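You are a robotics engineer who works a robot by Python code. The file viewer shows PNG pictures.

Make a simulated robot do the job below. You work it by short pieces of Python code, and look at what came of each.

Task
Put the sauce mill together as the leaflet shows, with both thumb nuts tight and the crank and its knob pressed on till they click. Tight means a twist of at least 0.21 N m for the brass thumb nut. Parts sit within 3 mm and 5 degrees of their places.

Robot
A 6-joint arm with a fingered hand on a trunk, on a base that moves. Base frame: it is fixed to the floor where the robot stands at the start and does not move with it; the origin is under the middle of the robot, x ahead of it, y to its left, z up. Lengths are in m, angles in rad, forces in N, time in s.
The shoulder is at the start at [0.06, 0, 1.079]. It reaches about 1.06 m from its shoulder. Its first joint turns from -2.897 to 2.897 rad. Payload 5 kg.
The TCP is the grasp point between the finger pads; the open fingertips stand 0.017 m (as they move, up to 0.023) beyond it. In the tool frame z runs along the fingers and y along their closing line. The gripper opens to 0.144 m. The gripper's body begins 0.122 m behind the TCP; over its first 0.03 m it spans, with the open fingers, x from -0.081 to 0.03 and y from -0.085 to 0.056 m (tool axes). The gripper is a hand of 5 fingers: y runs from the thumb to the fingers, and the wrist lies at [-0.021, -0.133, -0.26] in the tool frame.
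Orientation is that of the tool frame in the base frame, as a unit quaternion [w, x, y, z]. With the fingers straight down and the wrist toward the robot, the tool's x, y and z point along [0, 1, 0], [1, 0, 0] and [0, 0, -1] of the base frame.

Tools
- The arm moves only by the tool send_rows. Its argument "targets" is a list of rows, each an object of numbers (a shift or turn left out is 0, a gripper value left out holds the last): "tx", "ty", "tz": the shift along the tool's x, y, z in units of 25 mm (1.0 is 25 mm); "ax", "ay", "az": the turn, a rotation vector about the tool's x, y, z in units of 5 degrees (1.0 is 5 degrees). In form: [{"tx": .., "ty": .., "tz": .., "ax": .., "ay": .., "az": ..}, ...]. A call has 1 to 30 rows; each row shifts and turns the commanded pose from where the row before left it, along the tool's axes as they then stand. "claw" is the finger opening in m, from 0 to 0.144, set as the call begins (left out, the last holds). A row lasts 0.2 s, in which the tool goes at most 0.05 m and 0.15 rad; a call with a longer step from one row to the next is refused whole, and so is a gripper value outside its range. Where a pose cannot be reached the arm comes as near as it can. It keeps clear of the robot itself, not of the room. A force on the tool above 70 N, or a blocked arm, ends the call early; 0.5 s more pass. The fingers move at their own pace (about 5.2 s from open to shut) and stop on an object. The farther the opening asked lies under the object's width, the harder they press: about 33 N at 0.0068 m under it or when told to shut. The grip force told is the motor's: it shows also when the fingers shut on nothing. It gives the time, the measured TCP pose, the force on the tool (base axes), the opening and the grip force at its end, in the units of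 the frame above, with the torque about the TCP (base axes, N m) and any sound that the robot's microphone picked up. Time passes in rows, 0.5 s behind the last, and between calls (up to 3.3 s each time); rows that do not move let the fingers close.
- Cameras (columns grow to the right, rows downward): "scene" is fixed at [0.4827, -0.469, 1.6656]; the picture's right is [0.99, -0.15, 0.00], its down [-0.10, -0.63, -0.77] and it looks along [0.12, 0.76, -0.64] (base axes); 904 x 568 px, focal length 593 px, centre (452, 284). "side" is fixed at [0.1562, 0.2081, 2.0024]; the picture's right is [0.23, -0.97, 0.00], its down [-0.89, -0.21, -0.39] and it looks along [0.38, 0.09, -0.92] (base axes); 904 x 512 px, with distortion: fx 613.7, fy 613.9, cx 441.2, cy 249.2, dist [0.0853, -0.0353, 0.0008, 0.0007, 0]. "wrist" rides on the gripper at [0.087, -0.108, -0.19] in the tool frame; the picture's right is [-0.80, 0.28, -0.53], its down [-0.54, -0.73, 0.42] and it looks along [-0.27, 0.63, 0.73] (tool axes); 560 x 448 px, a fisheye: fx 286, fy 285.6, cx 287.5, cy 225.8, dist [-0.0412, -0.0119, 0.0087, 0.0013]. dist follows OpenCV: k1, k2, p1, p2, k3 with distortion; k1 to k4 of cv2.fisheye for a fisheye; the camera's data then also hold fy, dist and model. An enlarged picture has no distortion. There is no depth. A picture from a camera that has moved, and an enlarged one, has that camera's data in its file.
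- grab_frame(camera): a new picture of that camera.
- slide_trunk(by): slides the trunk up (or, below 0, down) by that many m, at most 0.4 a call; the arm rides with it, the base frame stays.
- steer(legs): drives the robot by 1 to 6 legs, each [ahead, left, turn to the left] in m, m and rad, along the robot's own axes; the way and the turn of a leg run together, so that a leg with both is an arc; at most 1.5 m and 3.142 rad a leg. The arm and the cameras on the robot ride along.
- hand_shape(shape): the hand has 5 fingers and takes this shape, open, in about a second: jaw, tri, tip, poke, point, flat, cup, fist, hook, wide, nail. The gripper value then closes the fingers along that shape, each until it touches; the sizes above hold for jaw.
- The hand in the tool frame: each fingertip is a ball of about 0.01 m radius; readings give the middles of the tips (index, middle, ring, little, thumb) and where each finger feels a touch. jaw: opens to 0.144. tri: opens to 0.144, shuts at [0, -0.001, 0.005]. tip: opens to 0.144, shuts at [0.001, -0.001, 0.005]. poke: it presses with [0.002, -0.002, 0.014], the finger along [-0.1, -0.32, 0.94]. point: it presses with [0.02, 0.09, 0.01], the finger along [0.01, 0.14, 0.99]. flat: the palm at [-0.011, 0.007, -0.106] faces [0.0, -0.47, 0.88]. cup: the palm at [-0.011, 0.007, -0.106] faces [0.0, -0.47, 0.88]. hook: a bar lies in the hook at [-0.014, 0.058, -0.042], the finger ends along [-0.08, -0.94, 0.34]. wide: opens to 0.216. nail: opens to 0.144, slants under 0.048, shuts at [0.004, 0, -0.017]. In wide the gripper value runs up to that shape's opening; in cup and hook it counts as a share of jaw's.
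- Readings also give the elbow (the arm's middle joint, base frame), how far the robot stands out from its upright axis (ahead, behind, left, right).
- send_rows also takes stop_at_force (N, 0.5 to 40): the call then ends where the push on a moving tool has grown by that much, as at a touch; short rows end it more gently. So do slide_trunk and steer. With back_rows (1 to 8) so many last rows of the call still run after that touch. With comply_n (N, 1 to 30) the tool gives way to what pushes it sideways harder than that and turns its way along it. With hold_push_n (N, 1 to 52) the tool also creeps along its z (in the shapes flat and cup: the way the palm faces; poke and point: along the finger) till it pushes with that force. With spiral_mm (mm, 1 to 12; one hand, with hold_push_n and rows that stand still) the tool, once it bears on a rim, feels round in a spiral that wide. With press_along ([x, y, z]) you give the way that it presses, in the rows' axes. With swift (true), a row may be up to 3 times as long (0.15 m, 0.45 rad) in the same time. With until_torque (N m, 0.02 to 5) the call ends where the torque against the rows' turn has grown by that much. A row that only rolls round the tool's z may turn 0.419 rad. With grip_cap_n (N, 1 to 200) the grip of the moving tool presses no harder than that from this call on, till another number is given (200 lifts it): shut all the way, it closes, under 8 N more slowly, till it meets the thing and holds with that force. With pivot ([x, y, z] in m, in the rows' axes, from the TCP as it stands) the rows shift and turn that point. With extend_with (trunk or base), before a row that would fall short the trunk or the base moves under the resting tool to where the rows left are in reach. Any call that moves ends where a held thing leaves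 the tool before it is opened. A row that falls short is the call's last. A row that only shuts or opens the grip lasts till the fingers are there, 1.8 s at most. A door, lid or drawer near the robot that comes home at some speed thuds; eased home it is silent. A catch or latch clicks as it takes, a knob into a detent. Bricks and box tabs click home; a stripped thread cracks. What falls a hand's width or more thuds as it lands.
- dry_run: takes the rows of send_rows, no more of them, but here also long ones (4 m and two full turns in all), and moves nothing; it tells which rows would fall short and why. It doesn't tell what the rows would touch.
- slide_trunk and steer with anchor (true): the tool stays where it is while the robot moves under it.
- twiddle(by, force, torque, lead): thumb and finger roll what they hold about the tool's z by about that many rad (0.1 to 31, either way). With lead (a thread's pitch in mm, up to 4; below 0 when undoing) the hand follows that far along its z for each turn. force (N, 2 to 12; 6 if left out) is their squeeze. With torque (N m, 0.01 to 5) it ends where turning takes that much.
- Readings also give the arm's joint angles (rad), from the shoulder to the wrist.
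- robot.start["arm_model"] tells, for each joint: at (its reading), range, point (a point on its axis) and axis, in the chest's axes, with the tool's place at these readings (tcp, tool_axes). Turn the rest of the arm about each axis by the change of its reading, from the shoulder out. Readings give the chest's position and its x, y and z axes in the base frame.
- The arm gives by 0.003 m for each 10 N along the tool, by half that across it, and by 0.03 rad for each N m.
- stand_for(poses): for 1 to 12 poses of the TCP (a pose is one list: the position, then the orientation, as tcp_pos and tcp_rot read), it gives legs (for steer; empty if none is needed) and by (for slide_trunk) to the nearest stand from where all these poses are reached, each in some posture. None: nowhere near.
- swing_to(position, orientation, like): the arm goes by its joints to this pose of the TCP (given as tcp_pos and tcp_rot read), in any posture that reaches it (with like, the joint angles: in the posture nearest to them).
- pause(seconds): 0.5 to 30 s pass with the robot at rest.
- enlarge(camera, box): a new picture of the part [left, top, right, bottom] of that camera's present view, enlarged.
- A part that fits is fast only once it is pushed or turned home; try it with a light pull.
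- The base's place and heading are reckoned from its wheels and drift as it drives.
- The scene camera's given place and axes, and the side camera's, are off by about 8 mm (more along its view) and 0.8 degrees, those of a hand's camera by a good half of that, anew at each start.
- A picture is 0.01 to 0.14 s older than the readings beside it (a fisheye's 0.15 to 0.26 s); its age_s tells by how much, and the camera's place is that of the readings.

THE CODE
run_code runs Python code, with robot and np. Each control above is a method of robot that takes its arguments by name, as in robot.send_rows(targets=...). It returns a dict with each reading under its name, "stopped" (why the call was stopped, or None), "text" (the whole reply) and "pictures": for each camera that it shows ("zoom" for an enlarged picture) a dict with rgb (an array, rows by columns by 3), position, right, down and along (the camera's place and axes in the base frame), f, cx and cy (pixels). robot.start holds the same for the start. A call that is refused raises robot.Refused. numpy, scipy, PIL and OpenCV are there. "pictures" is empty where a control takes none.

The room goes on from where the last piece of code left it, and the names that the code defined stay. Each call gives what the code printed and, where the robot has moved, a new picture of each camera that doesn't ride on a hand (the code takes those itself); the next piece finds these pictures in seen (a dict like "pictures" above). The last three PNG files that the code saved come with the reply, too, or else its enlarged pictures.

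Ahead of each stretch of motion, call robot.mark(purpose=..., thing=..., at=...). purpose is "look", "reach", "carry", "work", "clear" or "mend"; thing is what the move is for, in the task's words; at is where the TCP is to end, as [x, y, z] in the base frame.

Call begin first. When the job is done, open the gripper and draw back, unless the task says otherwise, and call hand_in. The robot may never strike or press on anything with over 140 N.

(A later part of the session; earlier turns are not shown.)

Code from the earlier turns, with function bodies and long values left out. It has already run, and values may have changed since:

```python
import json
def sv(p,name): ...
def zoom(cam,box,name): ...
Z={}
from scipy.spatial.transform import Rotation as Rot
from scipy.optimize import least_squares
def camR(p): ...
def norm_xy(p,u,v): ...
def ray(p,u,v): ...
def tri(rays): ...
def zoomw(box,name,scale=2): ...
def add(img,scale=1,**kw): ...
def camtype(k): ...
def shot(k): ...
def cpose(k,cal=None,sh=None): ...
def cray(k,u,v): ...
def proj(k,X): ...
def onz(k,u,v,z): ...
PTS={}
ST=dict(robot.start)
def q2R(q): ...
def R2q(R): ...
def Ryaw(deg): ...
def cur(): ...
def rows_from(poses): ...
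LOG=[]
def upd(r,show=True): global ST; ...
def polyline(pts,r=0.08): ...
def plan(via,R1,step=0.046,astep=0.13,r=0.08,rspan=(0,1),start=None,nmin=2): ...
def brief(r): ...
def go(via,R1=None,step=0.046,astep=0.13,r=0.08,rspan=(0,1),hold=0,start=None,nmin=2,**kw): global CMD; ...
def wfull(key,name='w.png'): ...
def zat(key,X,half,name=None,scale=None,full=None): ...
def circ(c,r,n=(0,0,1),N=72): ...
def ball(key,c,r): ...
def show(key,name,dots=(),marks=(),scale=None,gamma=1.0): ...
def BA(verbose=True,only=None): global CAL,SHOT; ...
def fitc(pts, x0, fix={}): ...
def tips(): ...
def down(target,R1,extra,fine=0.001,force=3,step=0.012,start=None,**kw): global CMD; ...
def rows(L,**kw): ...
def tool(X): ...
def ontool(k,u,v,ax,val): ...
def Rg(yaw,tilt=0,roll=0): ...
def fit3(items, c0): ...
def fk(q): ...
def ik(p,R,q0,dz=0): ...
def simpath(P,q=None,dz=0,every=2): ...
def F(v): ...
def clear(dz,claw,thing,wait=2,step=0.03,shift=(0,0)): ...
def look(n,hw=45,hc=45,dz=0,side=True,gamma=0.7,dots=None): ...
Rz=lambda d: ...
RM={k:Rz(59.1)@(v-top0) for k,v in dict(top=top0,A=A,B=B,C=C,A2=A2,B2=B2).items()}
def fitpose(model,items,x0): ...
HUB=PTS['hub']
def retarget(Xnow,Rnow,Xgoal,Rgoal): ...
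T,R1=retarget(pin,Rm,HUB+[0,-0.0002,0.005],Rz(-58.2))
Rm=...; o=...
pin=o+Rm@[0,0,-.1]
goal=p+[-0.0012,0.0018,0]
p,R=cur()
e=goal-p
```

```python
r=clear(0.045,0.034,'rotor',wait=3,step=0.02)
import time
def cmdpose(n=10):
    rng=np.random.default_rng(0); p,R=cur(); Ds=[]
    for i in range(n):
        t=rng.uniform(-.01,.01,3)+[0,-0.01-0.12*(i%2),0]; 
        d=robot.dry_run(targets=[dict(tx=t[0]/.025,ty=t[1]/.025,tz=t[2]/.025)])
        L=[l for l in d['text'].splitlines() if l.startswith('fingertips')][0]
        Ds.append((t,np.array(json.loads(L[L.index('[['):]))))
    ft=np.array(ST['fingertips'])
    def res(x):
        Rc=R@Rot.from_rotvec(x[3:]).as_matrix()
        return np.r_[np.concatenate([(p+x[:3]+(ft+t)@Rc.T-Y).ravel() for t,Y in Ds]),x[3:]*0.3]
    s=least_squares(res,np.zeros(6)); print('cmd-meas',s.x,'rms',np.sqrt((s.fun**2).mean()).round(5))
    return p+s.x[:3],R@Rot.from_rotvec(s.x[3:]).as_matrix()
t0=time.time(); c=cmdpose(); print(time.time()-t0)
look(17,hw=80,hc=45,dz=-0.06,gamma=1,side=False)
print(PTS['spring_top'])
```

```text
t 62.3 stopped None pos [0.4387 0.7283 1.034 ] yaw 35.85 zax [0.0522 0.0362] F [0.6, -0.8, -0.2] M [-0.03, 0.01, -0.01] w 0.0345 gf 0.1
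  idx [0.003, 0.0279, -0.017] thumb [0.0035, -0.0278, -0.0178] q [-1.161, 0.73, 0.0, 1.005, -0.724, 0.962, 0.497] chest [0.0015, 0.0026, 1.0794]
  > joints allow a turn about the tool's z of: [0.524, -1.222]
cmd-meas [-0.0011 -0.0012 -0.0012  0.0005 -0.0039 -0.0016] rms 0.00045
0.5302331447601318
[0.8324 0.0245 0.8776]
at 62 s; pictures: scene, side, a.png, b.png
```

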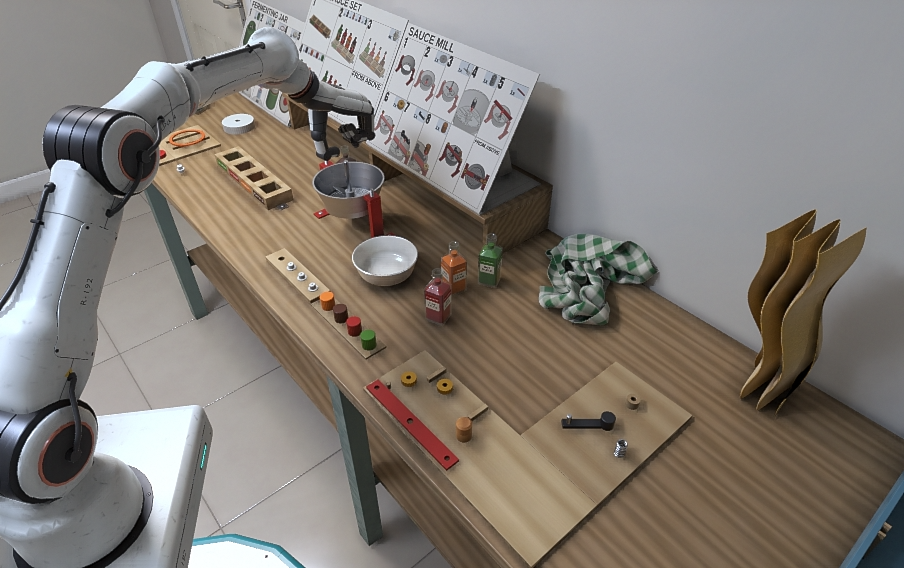

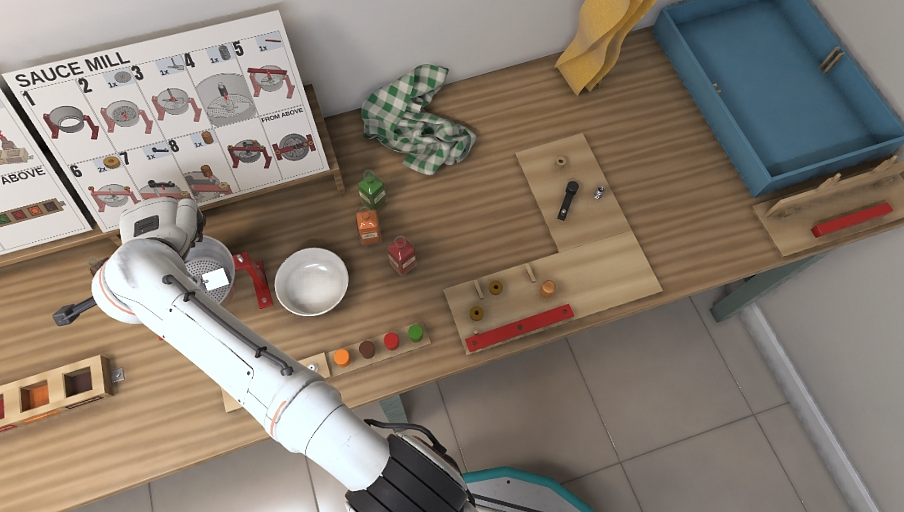

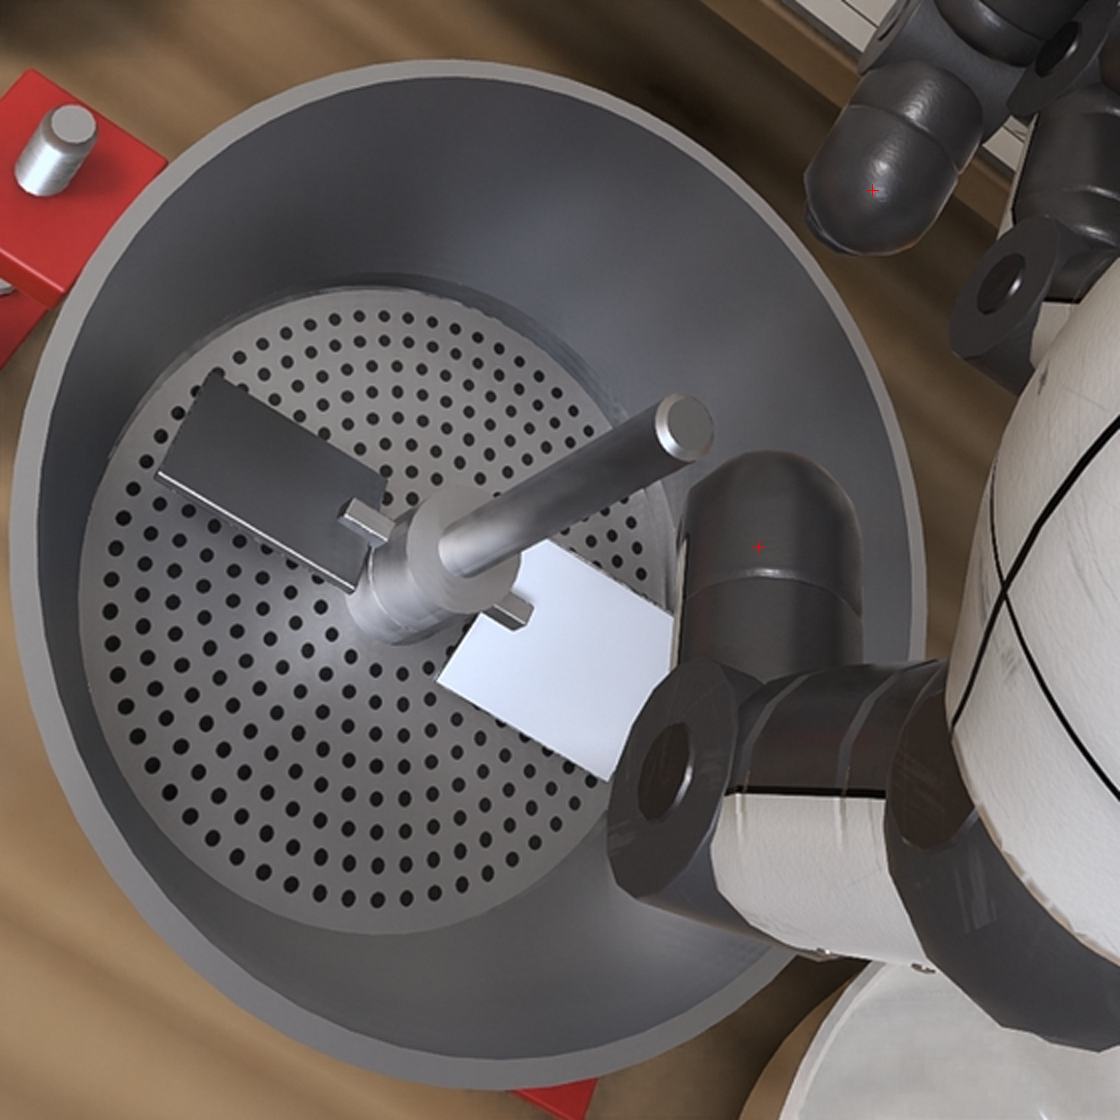

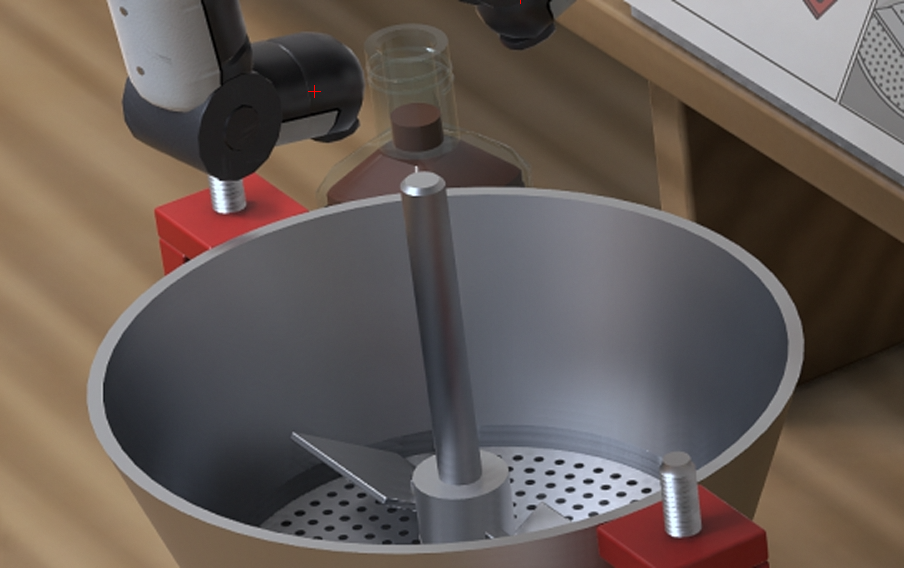

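```python
add('w17_a',2,studL=(73,124),shaft=(689,425)); add('c_t17',shaft=(422,180))
Gn=np.array([0.004,-0.0015,-0.0172])
R1=Rg(10,-1.5,10); T=np.array([0.8324,0.0245,0.8685])-R1@Gn
robot.mark(purpose='reach',thing='spring',at=F(T))
st=cmdpose(20); via=[[0.62,0.42,1.035],[T[0],T[1],0.97],T]
P=plan(via,R1,r=[0.1,0.07],rspan=(0.05,0.88),start=st); print(len(P)); q=simpath(P,every=4)
d=robot.dry_run(targets=rows_from(P))['text'].splitlines()[0]; print(d)
if d.startswith('every'):
    r=go(via,R1,r=[0.1,0.07],rspan=(0.05,0.88),start=st,hold=1)
    look(18,hw=45,hc=45,dots=[circ(PTS['spring_top'],.0072)]); cmdpose(); print(tool(PTS['spring_top']-[0,0,.009]))
    Z['s_r']=zoom('side',[135,230,245,325],'c.png')
```

```text
cmd-meas [-0.0011 -0.0013 -0.0012  0.0009 -0.0055 -0.0021] rms 0.00046
25
0 [0.438 0.727 1.033] [-1.16  0.73  1.02 -0.73  0.96  0.51] 0.0
4 [0.484 0.649 1.033] [-1.05  0.56  1.29 -0.66  0.8   0.51] 0.0
8 [0.577 0.493 1.034] [-0.77  0.36  1.58 -0.44  0.61  0.34] 0.0
12 [0.666 0.335 1.021] [-0.45  0.32  1.67 -0.06  0.52 -0.08] 0.0
16 [0.752 0.177 0.995] [-0.14  0.44  1.57  0.27  0.57 -0.54] 0.0
20 [0.831 0.031 0.941] [ 0.09  0.7   1.31  0.4   0.68 -0.78] 0.0
24 [0.834 0.024 0.851] [ 0.11  0.82  1.33  0.59  0.55 -0.94] 0.0
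every row is in reach
t 68.0 stopped None pos [0.8362 0.024  0.8474] yaw 10.22 zax [-0.0078  0.1803] F [-0.1, -0.5, -0.7] M [0.0, 0.02, 0.02] w 0.0346 gf 0.2
  idx [0.003, 0.0279, -0.017] thumb [0.0035, -0.0278, -0.0178] q [0.103, 0.833, 0.0, 1.318, 0.599, 0.553, -0.942] chest [0.0016, 0.0005, 1.079]
  > joints allow a turn about the tool's z of: [0.175, -1.047]
  rows 25 err [ 0.0017  0.0001 -0.0035]
cmd-meas [-0.0018  0.001   0.0007  0.0002 -0.0027  0.0025] rms 0.00043
[ 0.005  -0.0031 -0.0207]
at 68 s; pictures: scene, side, a.png, b.png, c.png
```

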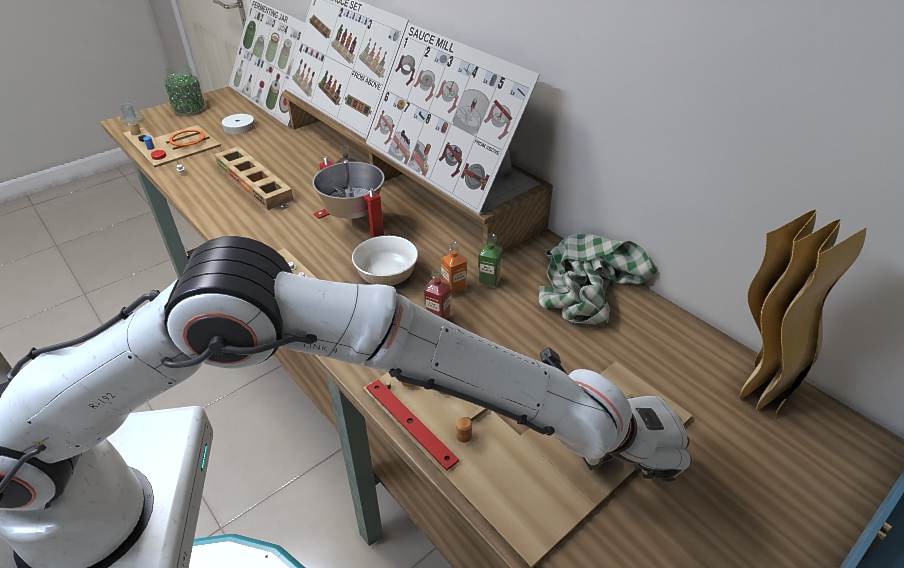

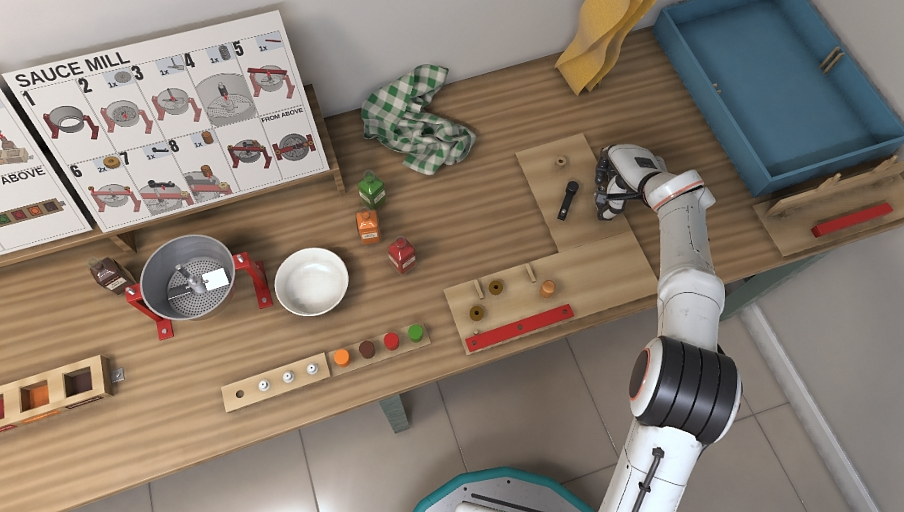

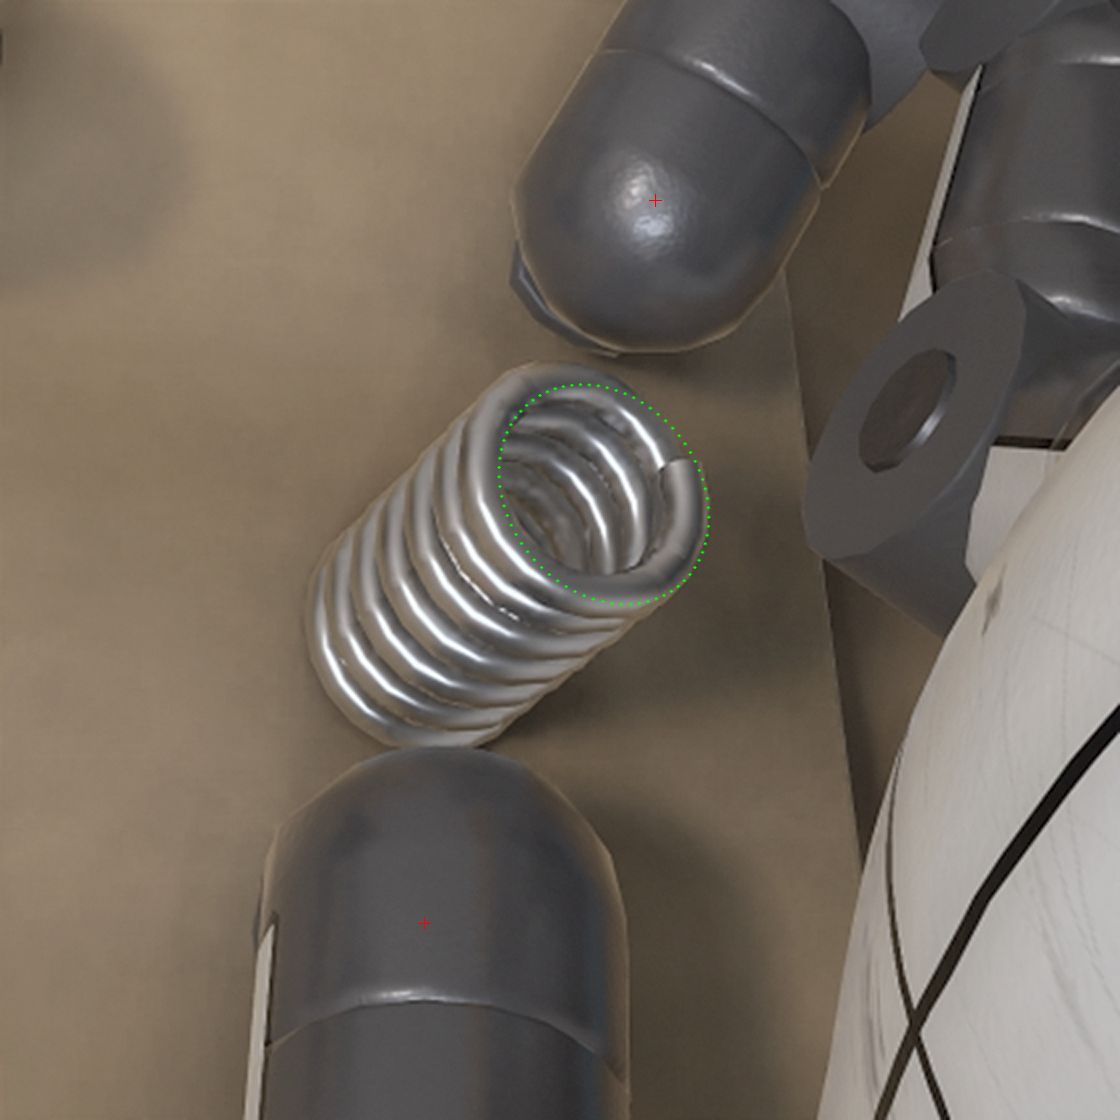

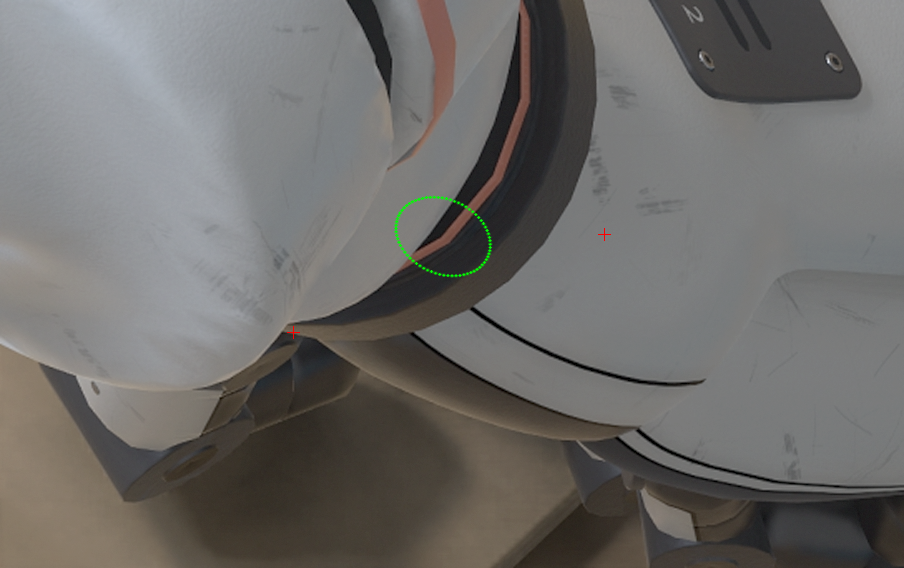

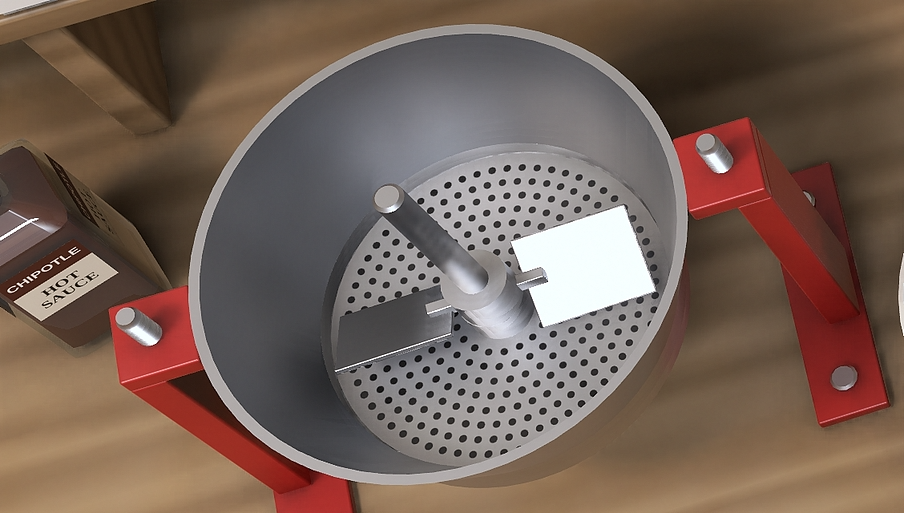

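```python
add('s_r',shaft=(387,196))
i_,t_=tips(); zat('s_t18',(i_+t_)/2,35); show('s_t18','a.png',[circ(PTS['spring_top'],.0072),ball('s_t18',i_,.01),ball('s_t18',t_,.011)],[i_,t_],gamma=.7)
for z in (0.8776,0.8765): 
    X=onz('w18_a',587/2,483/2,z); print(X,tool(X-[0,0,z-0.866]))
```

```text
[0.8322 0.0258 0.8776] [ 0.0058 -0.0031 -0.0179]
[0.833  0.0256 0.8765] [ 0.0055 -0.0024 -0.018 ]
at 68 s; pictures: a.png
```

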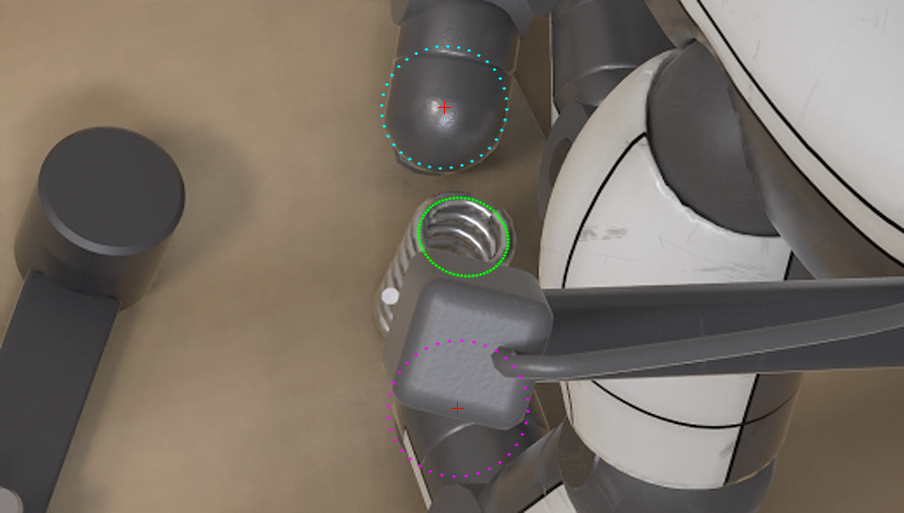

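```python
r=rows([{'tx':0.001/0.025,'ty':-0.001/0.025,'tz':-0.0015/0.025}]+[{'tx':0.}]*4,claw=0.0,grip_cap_n=8)
look(19,hw=45,hc=35,side=True)
```

```text
t 69.5 stopped None pos [0.8341 0.0249 0.8489] yaw 10.23 zax [-0.0091  0.1788] F [0.4, -0.1, 0.2] M [-0.01, -0.06, -0.02] w 0.0136 gf 8.3
  idx [0.0053, 0.0147, -0.0166] thumb [0.0026, -0.0199, -0.0181] q [0.103, 0.824, 0.0, 1.325, 0.595, 0.553, -0.939] chest [0.0016, 0.0005, 1.079]
  > mean force: [0.07, -0.05, 0.3]
  > touch: [[0.004, 0.0063, -0.0164], -, -, -, [0.0033, -0.0099, -0.0187]]
  > joints allow a turn about the tool's z of: [0.175, -1.047]
at 69 s; pictures: scene, side, a.png, b.png, c.png
```

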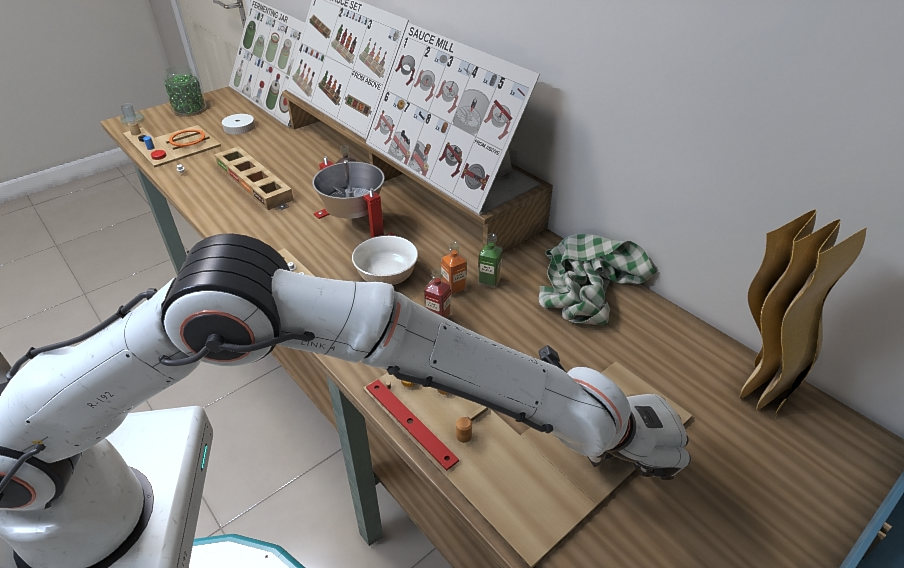

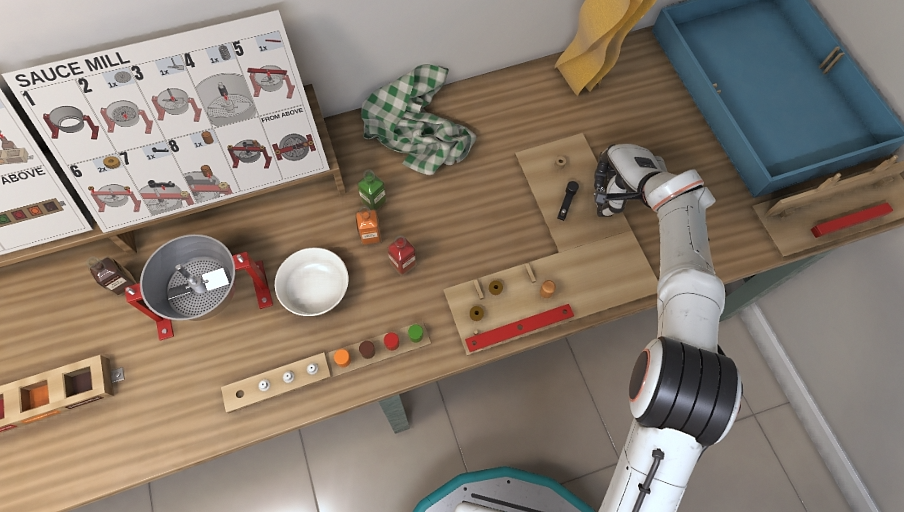

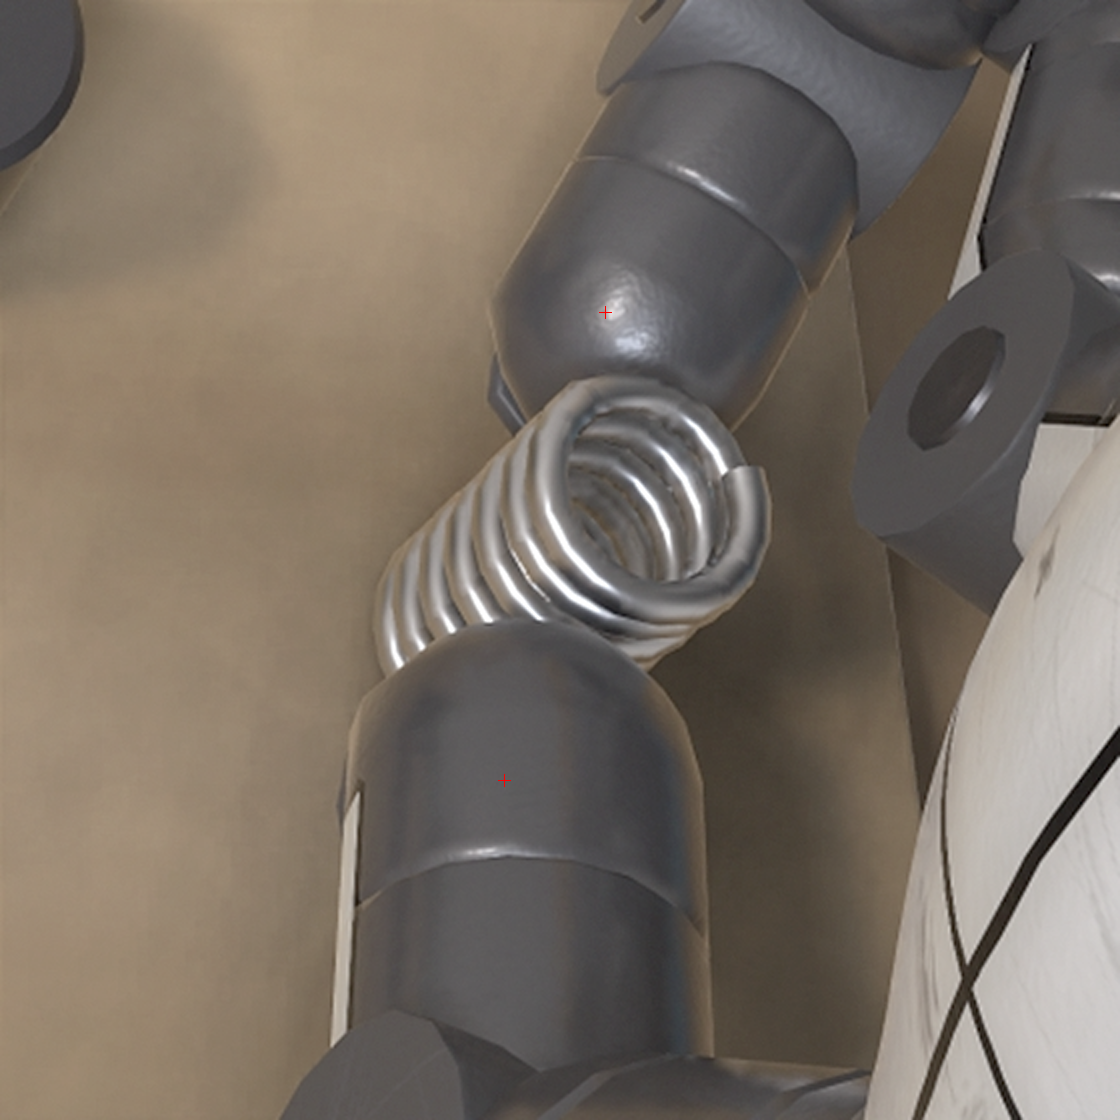

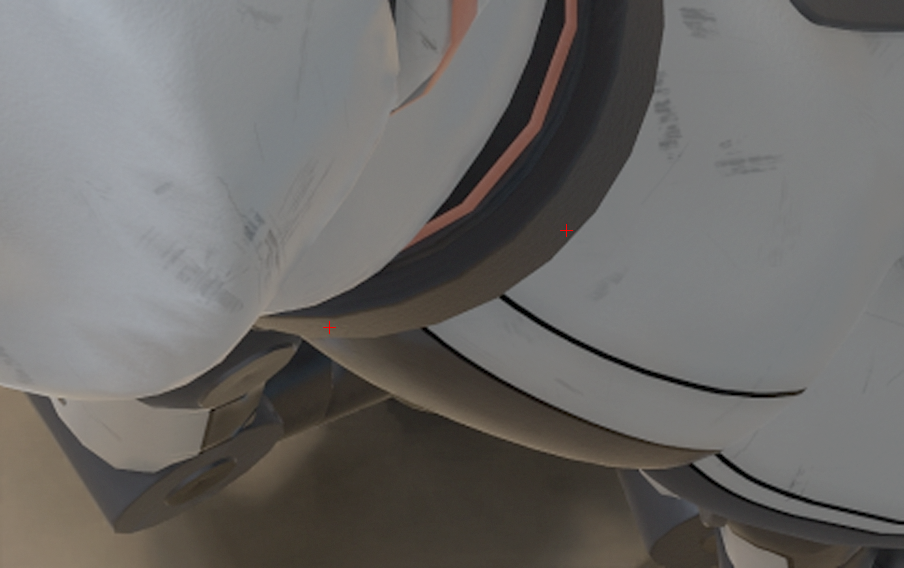

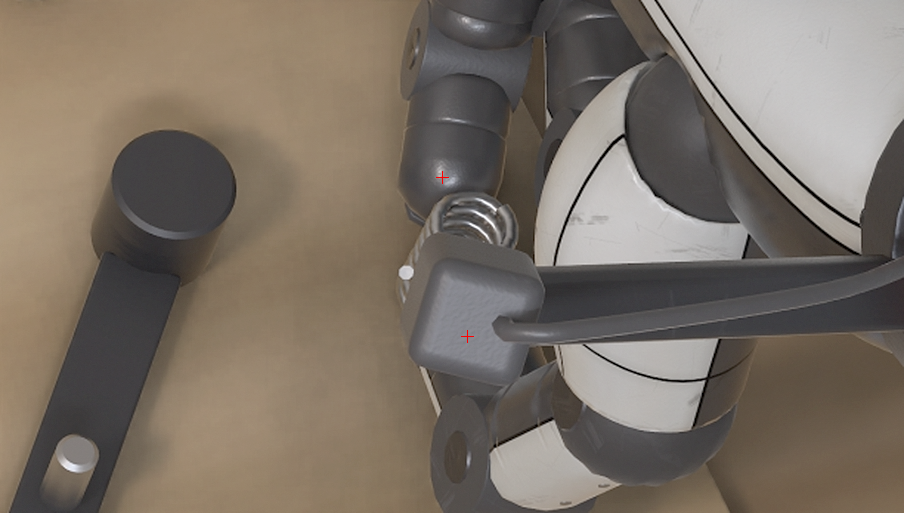

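```python
BA(only=['hub','studL','studR','shaft'])
SH=PTS['shaft']; SB=tool([0.8324,0.0248,0.8495]); p,R=cur(); SAX=R.T@np.array([0,0,1.])
R1=Rz(40)@R; T=SH+[0,0,0.013]-R1@SB
robot.mark(purpose='carry',thing='spring',at=F(T-[0,0,0.08]))
st=cmdpose(20); via=[st[0]+[0,0,0.13],[0.64,0.35,1.05],[T[0],T[1],T[2]+0.025],T]
P=plan(via,R1,r=[0.08,0.1,0.03],rspan=(0.1,0.92),start=st); print(len(P)); q=simpath(P,every=4)
d=robot.dry_run(targets=rows_from(P))['text'].splitlines()[0]; print(d)
if d.startswith('every'):
    r=go(via,R1,r=[0.08,0.1,0.03],rspan=(0.1,0.92),start=st,hold=2)
    look(20,hw=45,hc=40,dz=-0.012,dots=[circ(SH,.0037,N=20)],gamma=1); cmdpose()
```

```text
rms 0.6073823752876417
{'side': array([ 0.0014,  0.0001, -0.0014,  0.0007,  0.0031,  0.0045]), 'scene': array([ 0.0075,  0.    , -0.0013, -0.0095, -0.0015, -0.0008]), 'wrist': array([-0.0018, -0.0046,  0.0005,  0.0044,  0.0039, -0.0078])}
{'w0': array([-0.0002, -0.0004, -0.0005,  0.0013, -0.0013,  0.0013]), 'w1': array([ 0.0003,  0.0001,  0.0018, -0.0006,  0.0003, -0.0015]), 'w10': array([ 0.0004, -0.0002,  0.0001,  0.0005,  0.0011, -0.0002]), 'w11': array([-0.0007,  0.0002, -0.    ,  0.0002,  0.0005, -0.0003]), 'w17': array([-0.0006,  0.0007, -0.    , -0.0014, -0.0011,  0.    ]), 'w2': array([ 0.0005, -0.0002, -0.0008, -0.0003,  0.0008, -0.0002]), 'w8': array([ 0.    , -0.0003,  0.0001,  0.0005, -0.0001,  0.0004])}
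big lf1 c_leaf [-0.5806  2.7966]
big hub8 c_t8 [-1.4044  2.7988]
prior idx1 [0.0005 0.     0.0002]
prior th1 [-0.0007 -0.0009 -0.0007]
prior idx2 [0.0001 0.     0.0001]
prior th2 [-0.0004  0.0001 -0.    ]
studL [0.3842 0.8112 0.9897] [0.0009 0.0008 0.0012]
studR [0.4837 0.6509 0.9899] [0.0009 0.0007 0.0011]
hub [0.4333 0.7303 0.9273] [0.0009 0.0007 0.0012]
shaft [0.4337 0.7299 1.0191] [0.0009 0.0007 0.0011]
cmd-meas [-0.0008  0.0008  0.0014 -0.005   0.0004  0.0036] rms 0.00047
26
0 [0.833 0.026 0.85 ] [ 0.1   0.82  1.34  0.61  0.54 -0.94] 0.0
4 [0.83  0.031 0.939] [ 0.09  0.7   1.31  0.41  0.68 -0.79] 0.0
8 [0.752 0.163 1.01 ] [-0.09  0.45  1.52  0.35  0.7  -0.72] 0.0
12 [0.662 0.314 1.041] [-0.35  0.32  1.63  0.26  0.67 -0.55] 0.0
16 [0.575 0.47  1.052] [-0.64  0.34  1.57  0.12  0.67 -0.32] 0.0
20 [0.491 0.627 1.055] [-0.9   0.51  1.31 -0.03  0.74 -0.16] 0.0
24 [0.435 0.731 1.04 ] [-1.05  0.71  1.04 -0.16  0.82 -0.02] 0.0
25 [0.435 0.731 1.031] [-1.05  0.71  1.05 -0.15  0.8  -0.01] 0.0
every row is in reach
t 75.8 stopped None pos [0.4354 0.7292 1.0324] yaw 50.34 zax [-0.1218  0.1264] F [-0.3, -0.7, -0.5] M [0.0, 0.02, 0.0] w 0.0124 gf 7.7
  idx [0.0052, 0.0137, -0.0166] thumb [0.0029, -0.0187, -0.0183] q [-1.044, 0.702, 0.0, 1.061, -0.152, 0.806, -0.019] chest [0.0013, 0.0018, 1.0777]
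  > mean force: [-0.22, 0.38, -0.34]
  > touch: [[0.0047, 0.0067, -0.0169], -, -, -, [0.0041, -0.0103, -0.0181]]
  > joints allow a turn about the tool's z of: [0.873, -0.873]
  rows 27 err [ 0.0005 -0.0018  0.0009]
cmd-meas [-0.001   0.0013 -0.0005 -0.0023  0.0016  0.0003] rms 0.0005
at 76 s; pictures: scene, side, a.png, b.png, c.png
```

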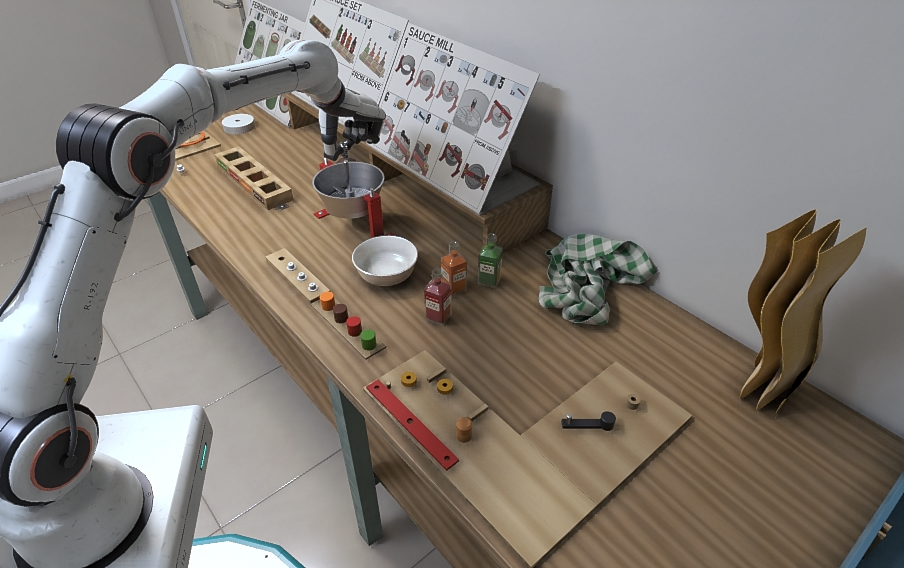

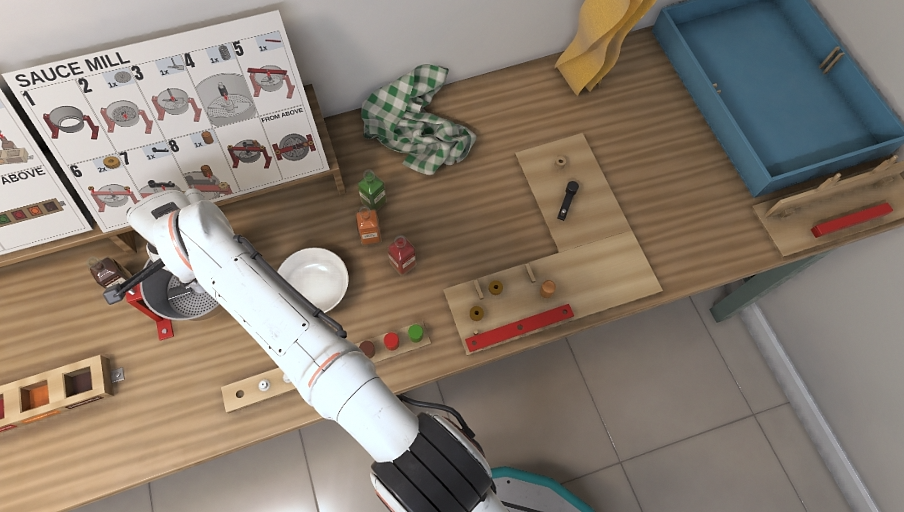

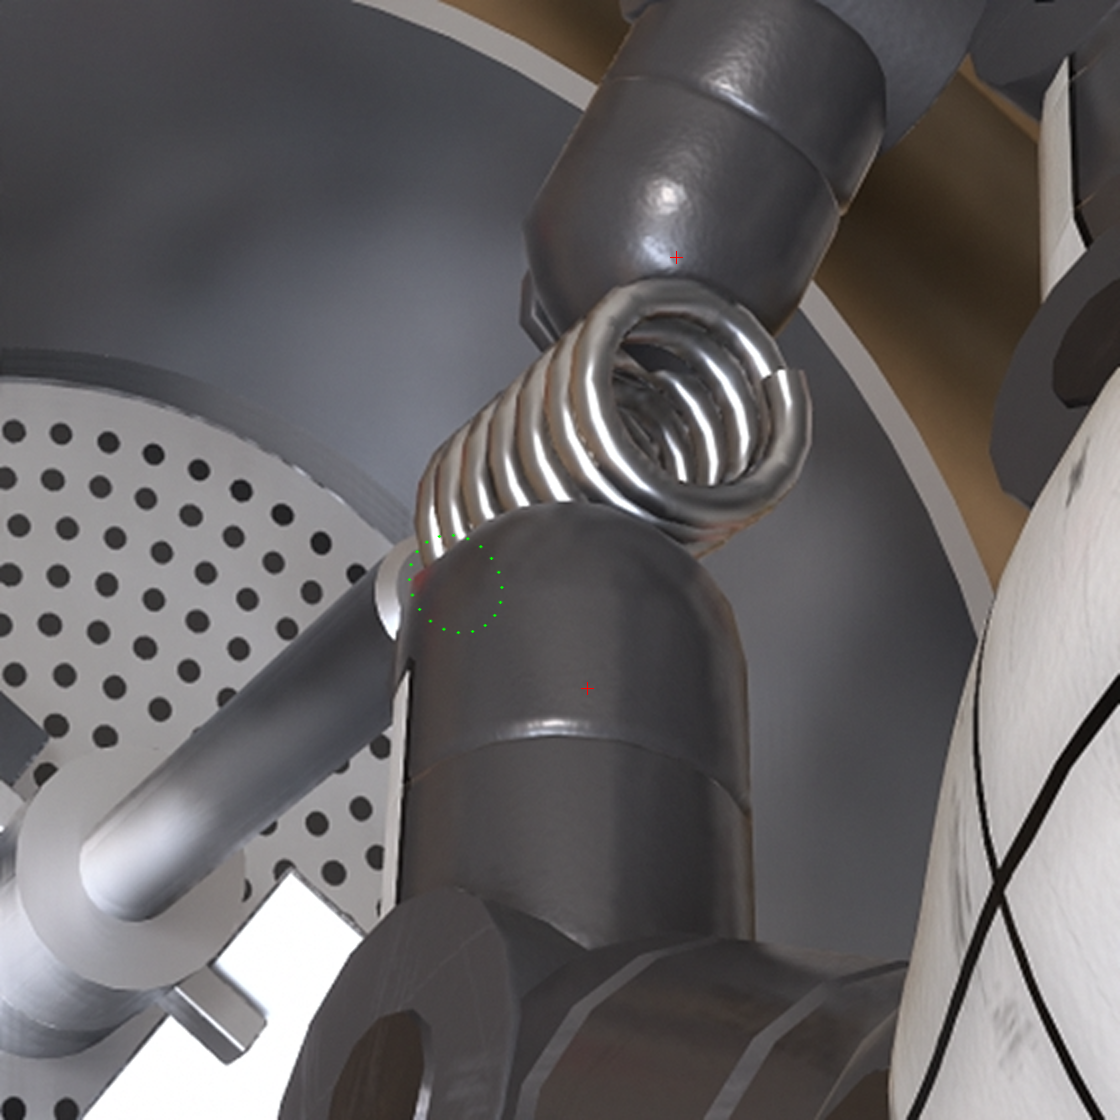

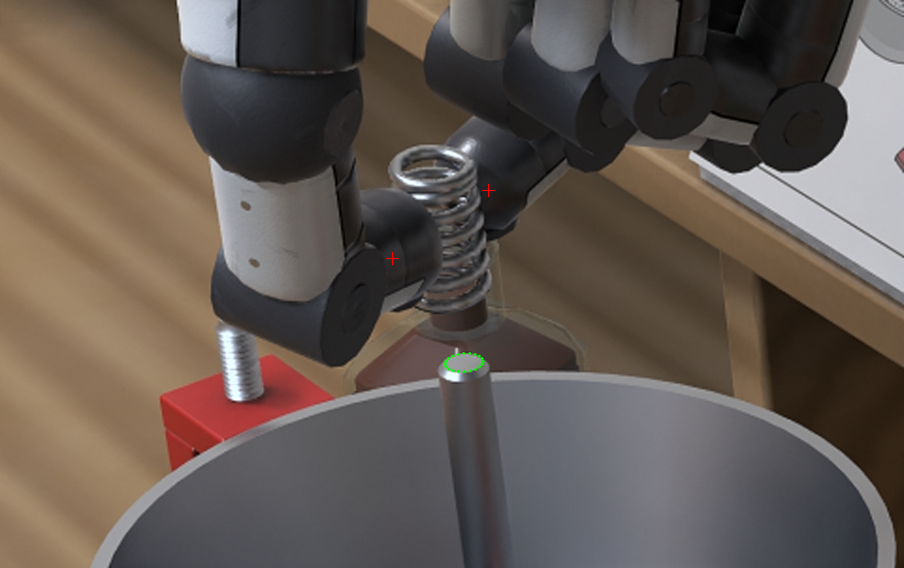

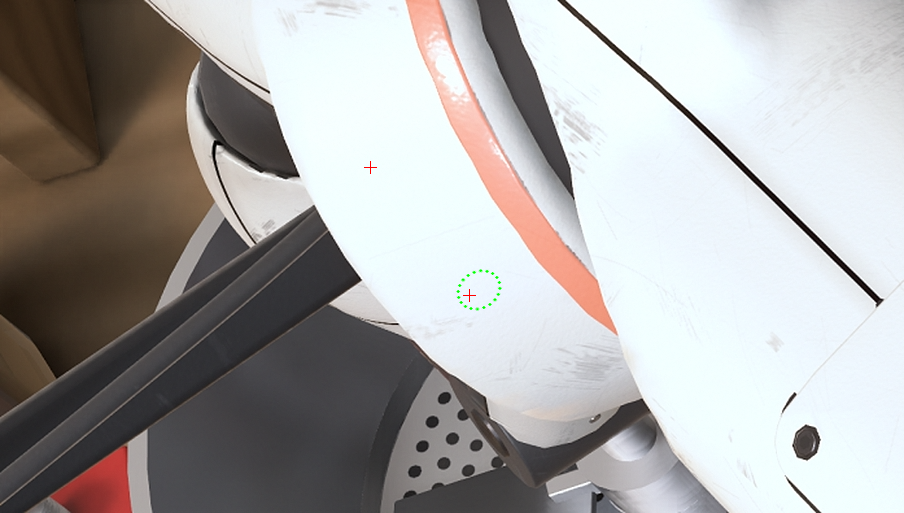

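```python
top,e1=tri([cray('w20_a',690/2,402/2),cray('c_t20',432,166)]); bot,e2=tri([cray('w20_a',520/2,530/2),cray('c_t20',452,290)]); sh,e3=tri([cray('w20_a',445/2,586/2),cray('c_t20',464,362)])
p,R=cur(); print(top,bot,sh,e1,e2,e3,SH,p+R@SB)
ax=(top-bot)/np.linalg.norm(top-bot); print(np.degrees(ax[:2]))
for k,f in [('w20_a','a.png'),('c_t20','b.png')]: show(k,f,[circ(top,.0082,ax),circ(bot,.0082,ax),circ(sh-[0,0,.0013],.005,N=30),circ([.4333,.7303,.9435],.011)])
```

```text
[0.432  0.7279 1.0619] [0.4325 0.7292 1.0347] [0.4333 0.7301 1.0188] [np.float64(0.0006990743452896052), np.float64(0.0006990743452895419)] [np.float64(0.0008358920980500548), np.float64(0.0008358920980501384)] [np.float64(0.0003979344885508993), np.float64(0.0003979344885511843)] [0.4337 0.7299 1.0191] [0.4342 0.728  1.033 ]
[-1.1114 -2.6542]
at 76 s; pictures: a.png, b.png
```

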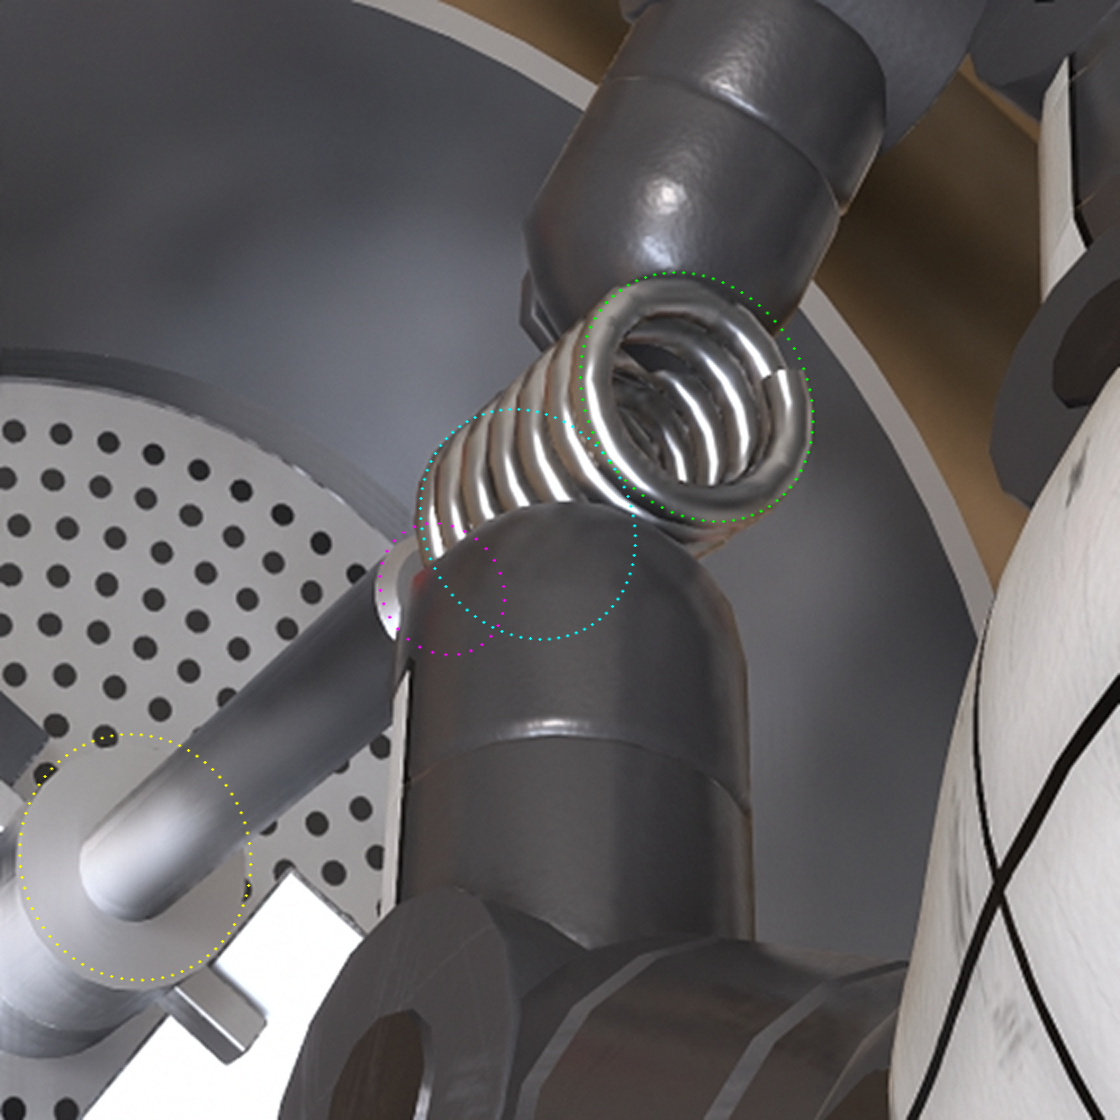

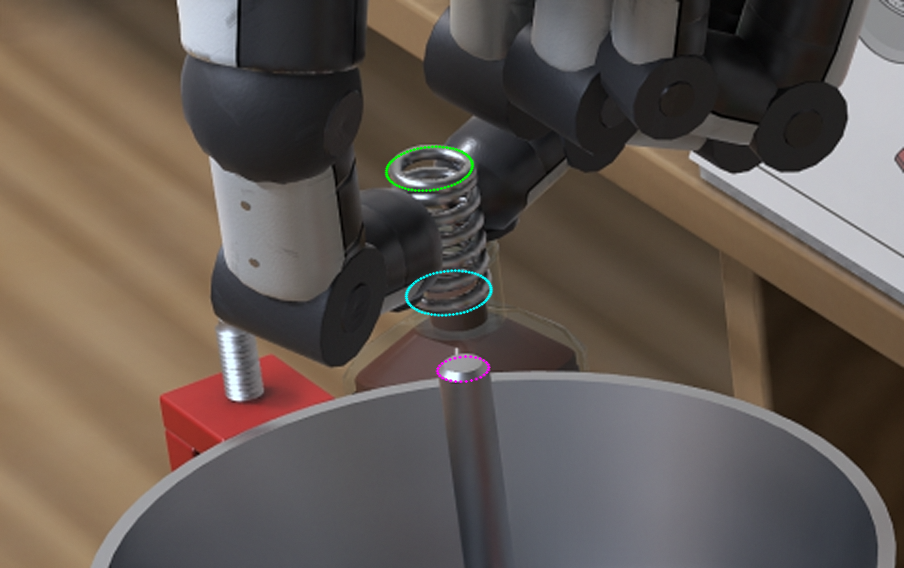

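```python
p,R=cur(); goal=p+[0.0008,0.0016,0]; z0=p[2]
r=go([goal-[0,0,0.011]],R,step=0.004)
p,R=cur(); e=goal-p; e[2]=0; print('left',e)
assert np.linalg.norm(e)<0.003
r=down(p+e*0.8-[0,0,0.001],R,0.014,fine=0.002,force=3,step=0.002)
look(21,hw=45,hc=40,dz=-0.012,gamma=1,side=False)
```

```text
t 76.8 stopped None pos [0.4357 0.7329 1.0198] yaw 50.35 zax [-0.1244  0.1252] F [0.8, 0.6, -0.5] M [0.02, 0.02, 0.0] w 0.0102 gf 8.3
  idx [0.0038, 0.014, -0.0149] thumb [0.0041, -0.0189, -0.0174] q [-1.044, 0.719, 0.0, 1.065, -0.143, 0.784, -0.016] chest [0.0014, 0.0018, 1.0777]
  > touch: [[0.0038, 0.0073, -0.0162], -, -, -, [0.0043, -0.0104, -0.0173]]
  > joints allow a turn about the tool's z of: [0.873, -0.873]
  rows 4 err [-0.0005  0.0021 -0.0016]
left [ 0.0005 -0.0021  0.    ]
t 79.0 stopped None pos [0.4374 0.7302 1.0052] yaw 50.35 zax [-0.1244  0.1252] F [-0.1, 0.8, -1.6] M [0.01, 0.03, 0.02] w 0.0103 gf 7.8
  idx [0.004, 0.0141, -0.0161] thumb [0.0041, -0.0189, -0.0174] q [-1.04, 0.724, 0.0, 1.091, -0.129, 0.745, -0.012] chest [0.0014, 0.0019, 1.0777]
  > touch: [[0.0037, 0.0077, -0.0157], -, -, -, [0.0032, -0.0104, -0.0173]]
  > joints allow a turn about the tool's z of: [0.873, -1.047]
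  rows 9 rel target [ 0.0013 -0.001  -0.0136] tips [0.4454 0.7415 1.022 ] [0.4244 0.716  1.0227]
at 79 s; pictures: scene, side, a.png, b.png
```

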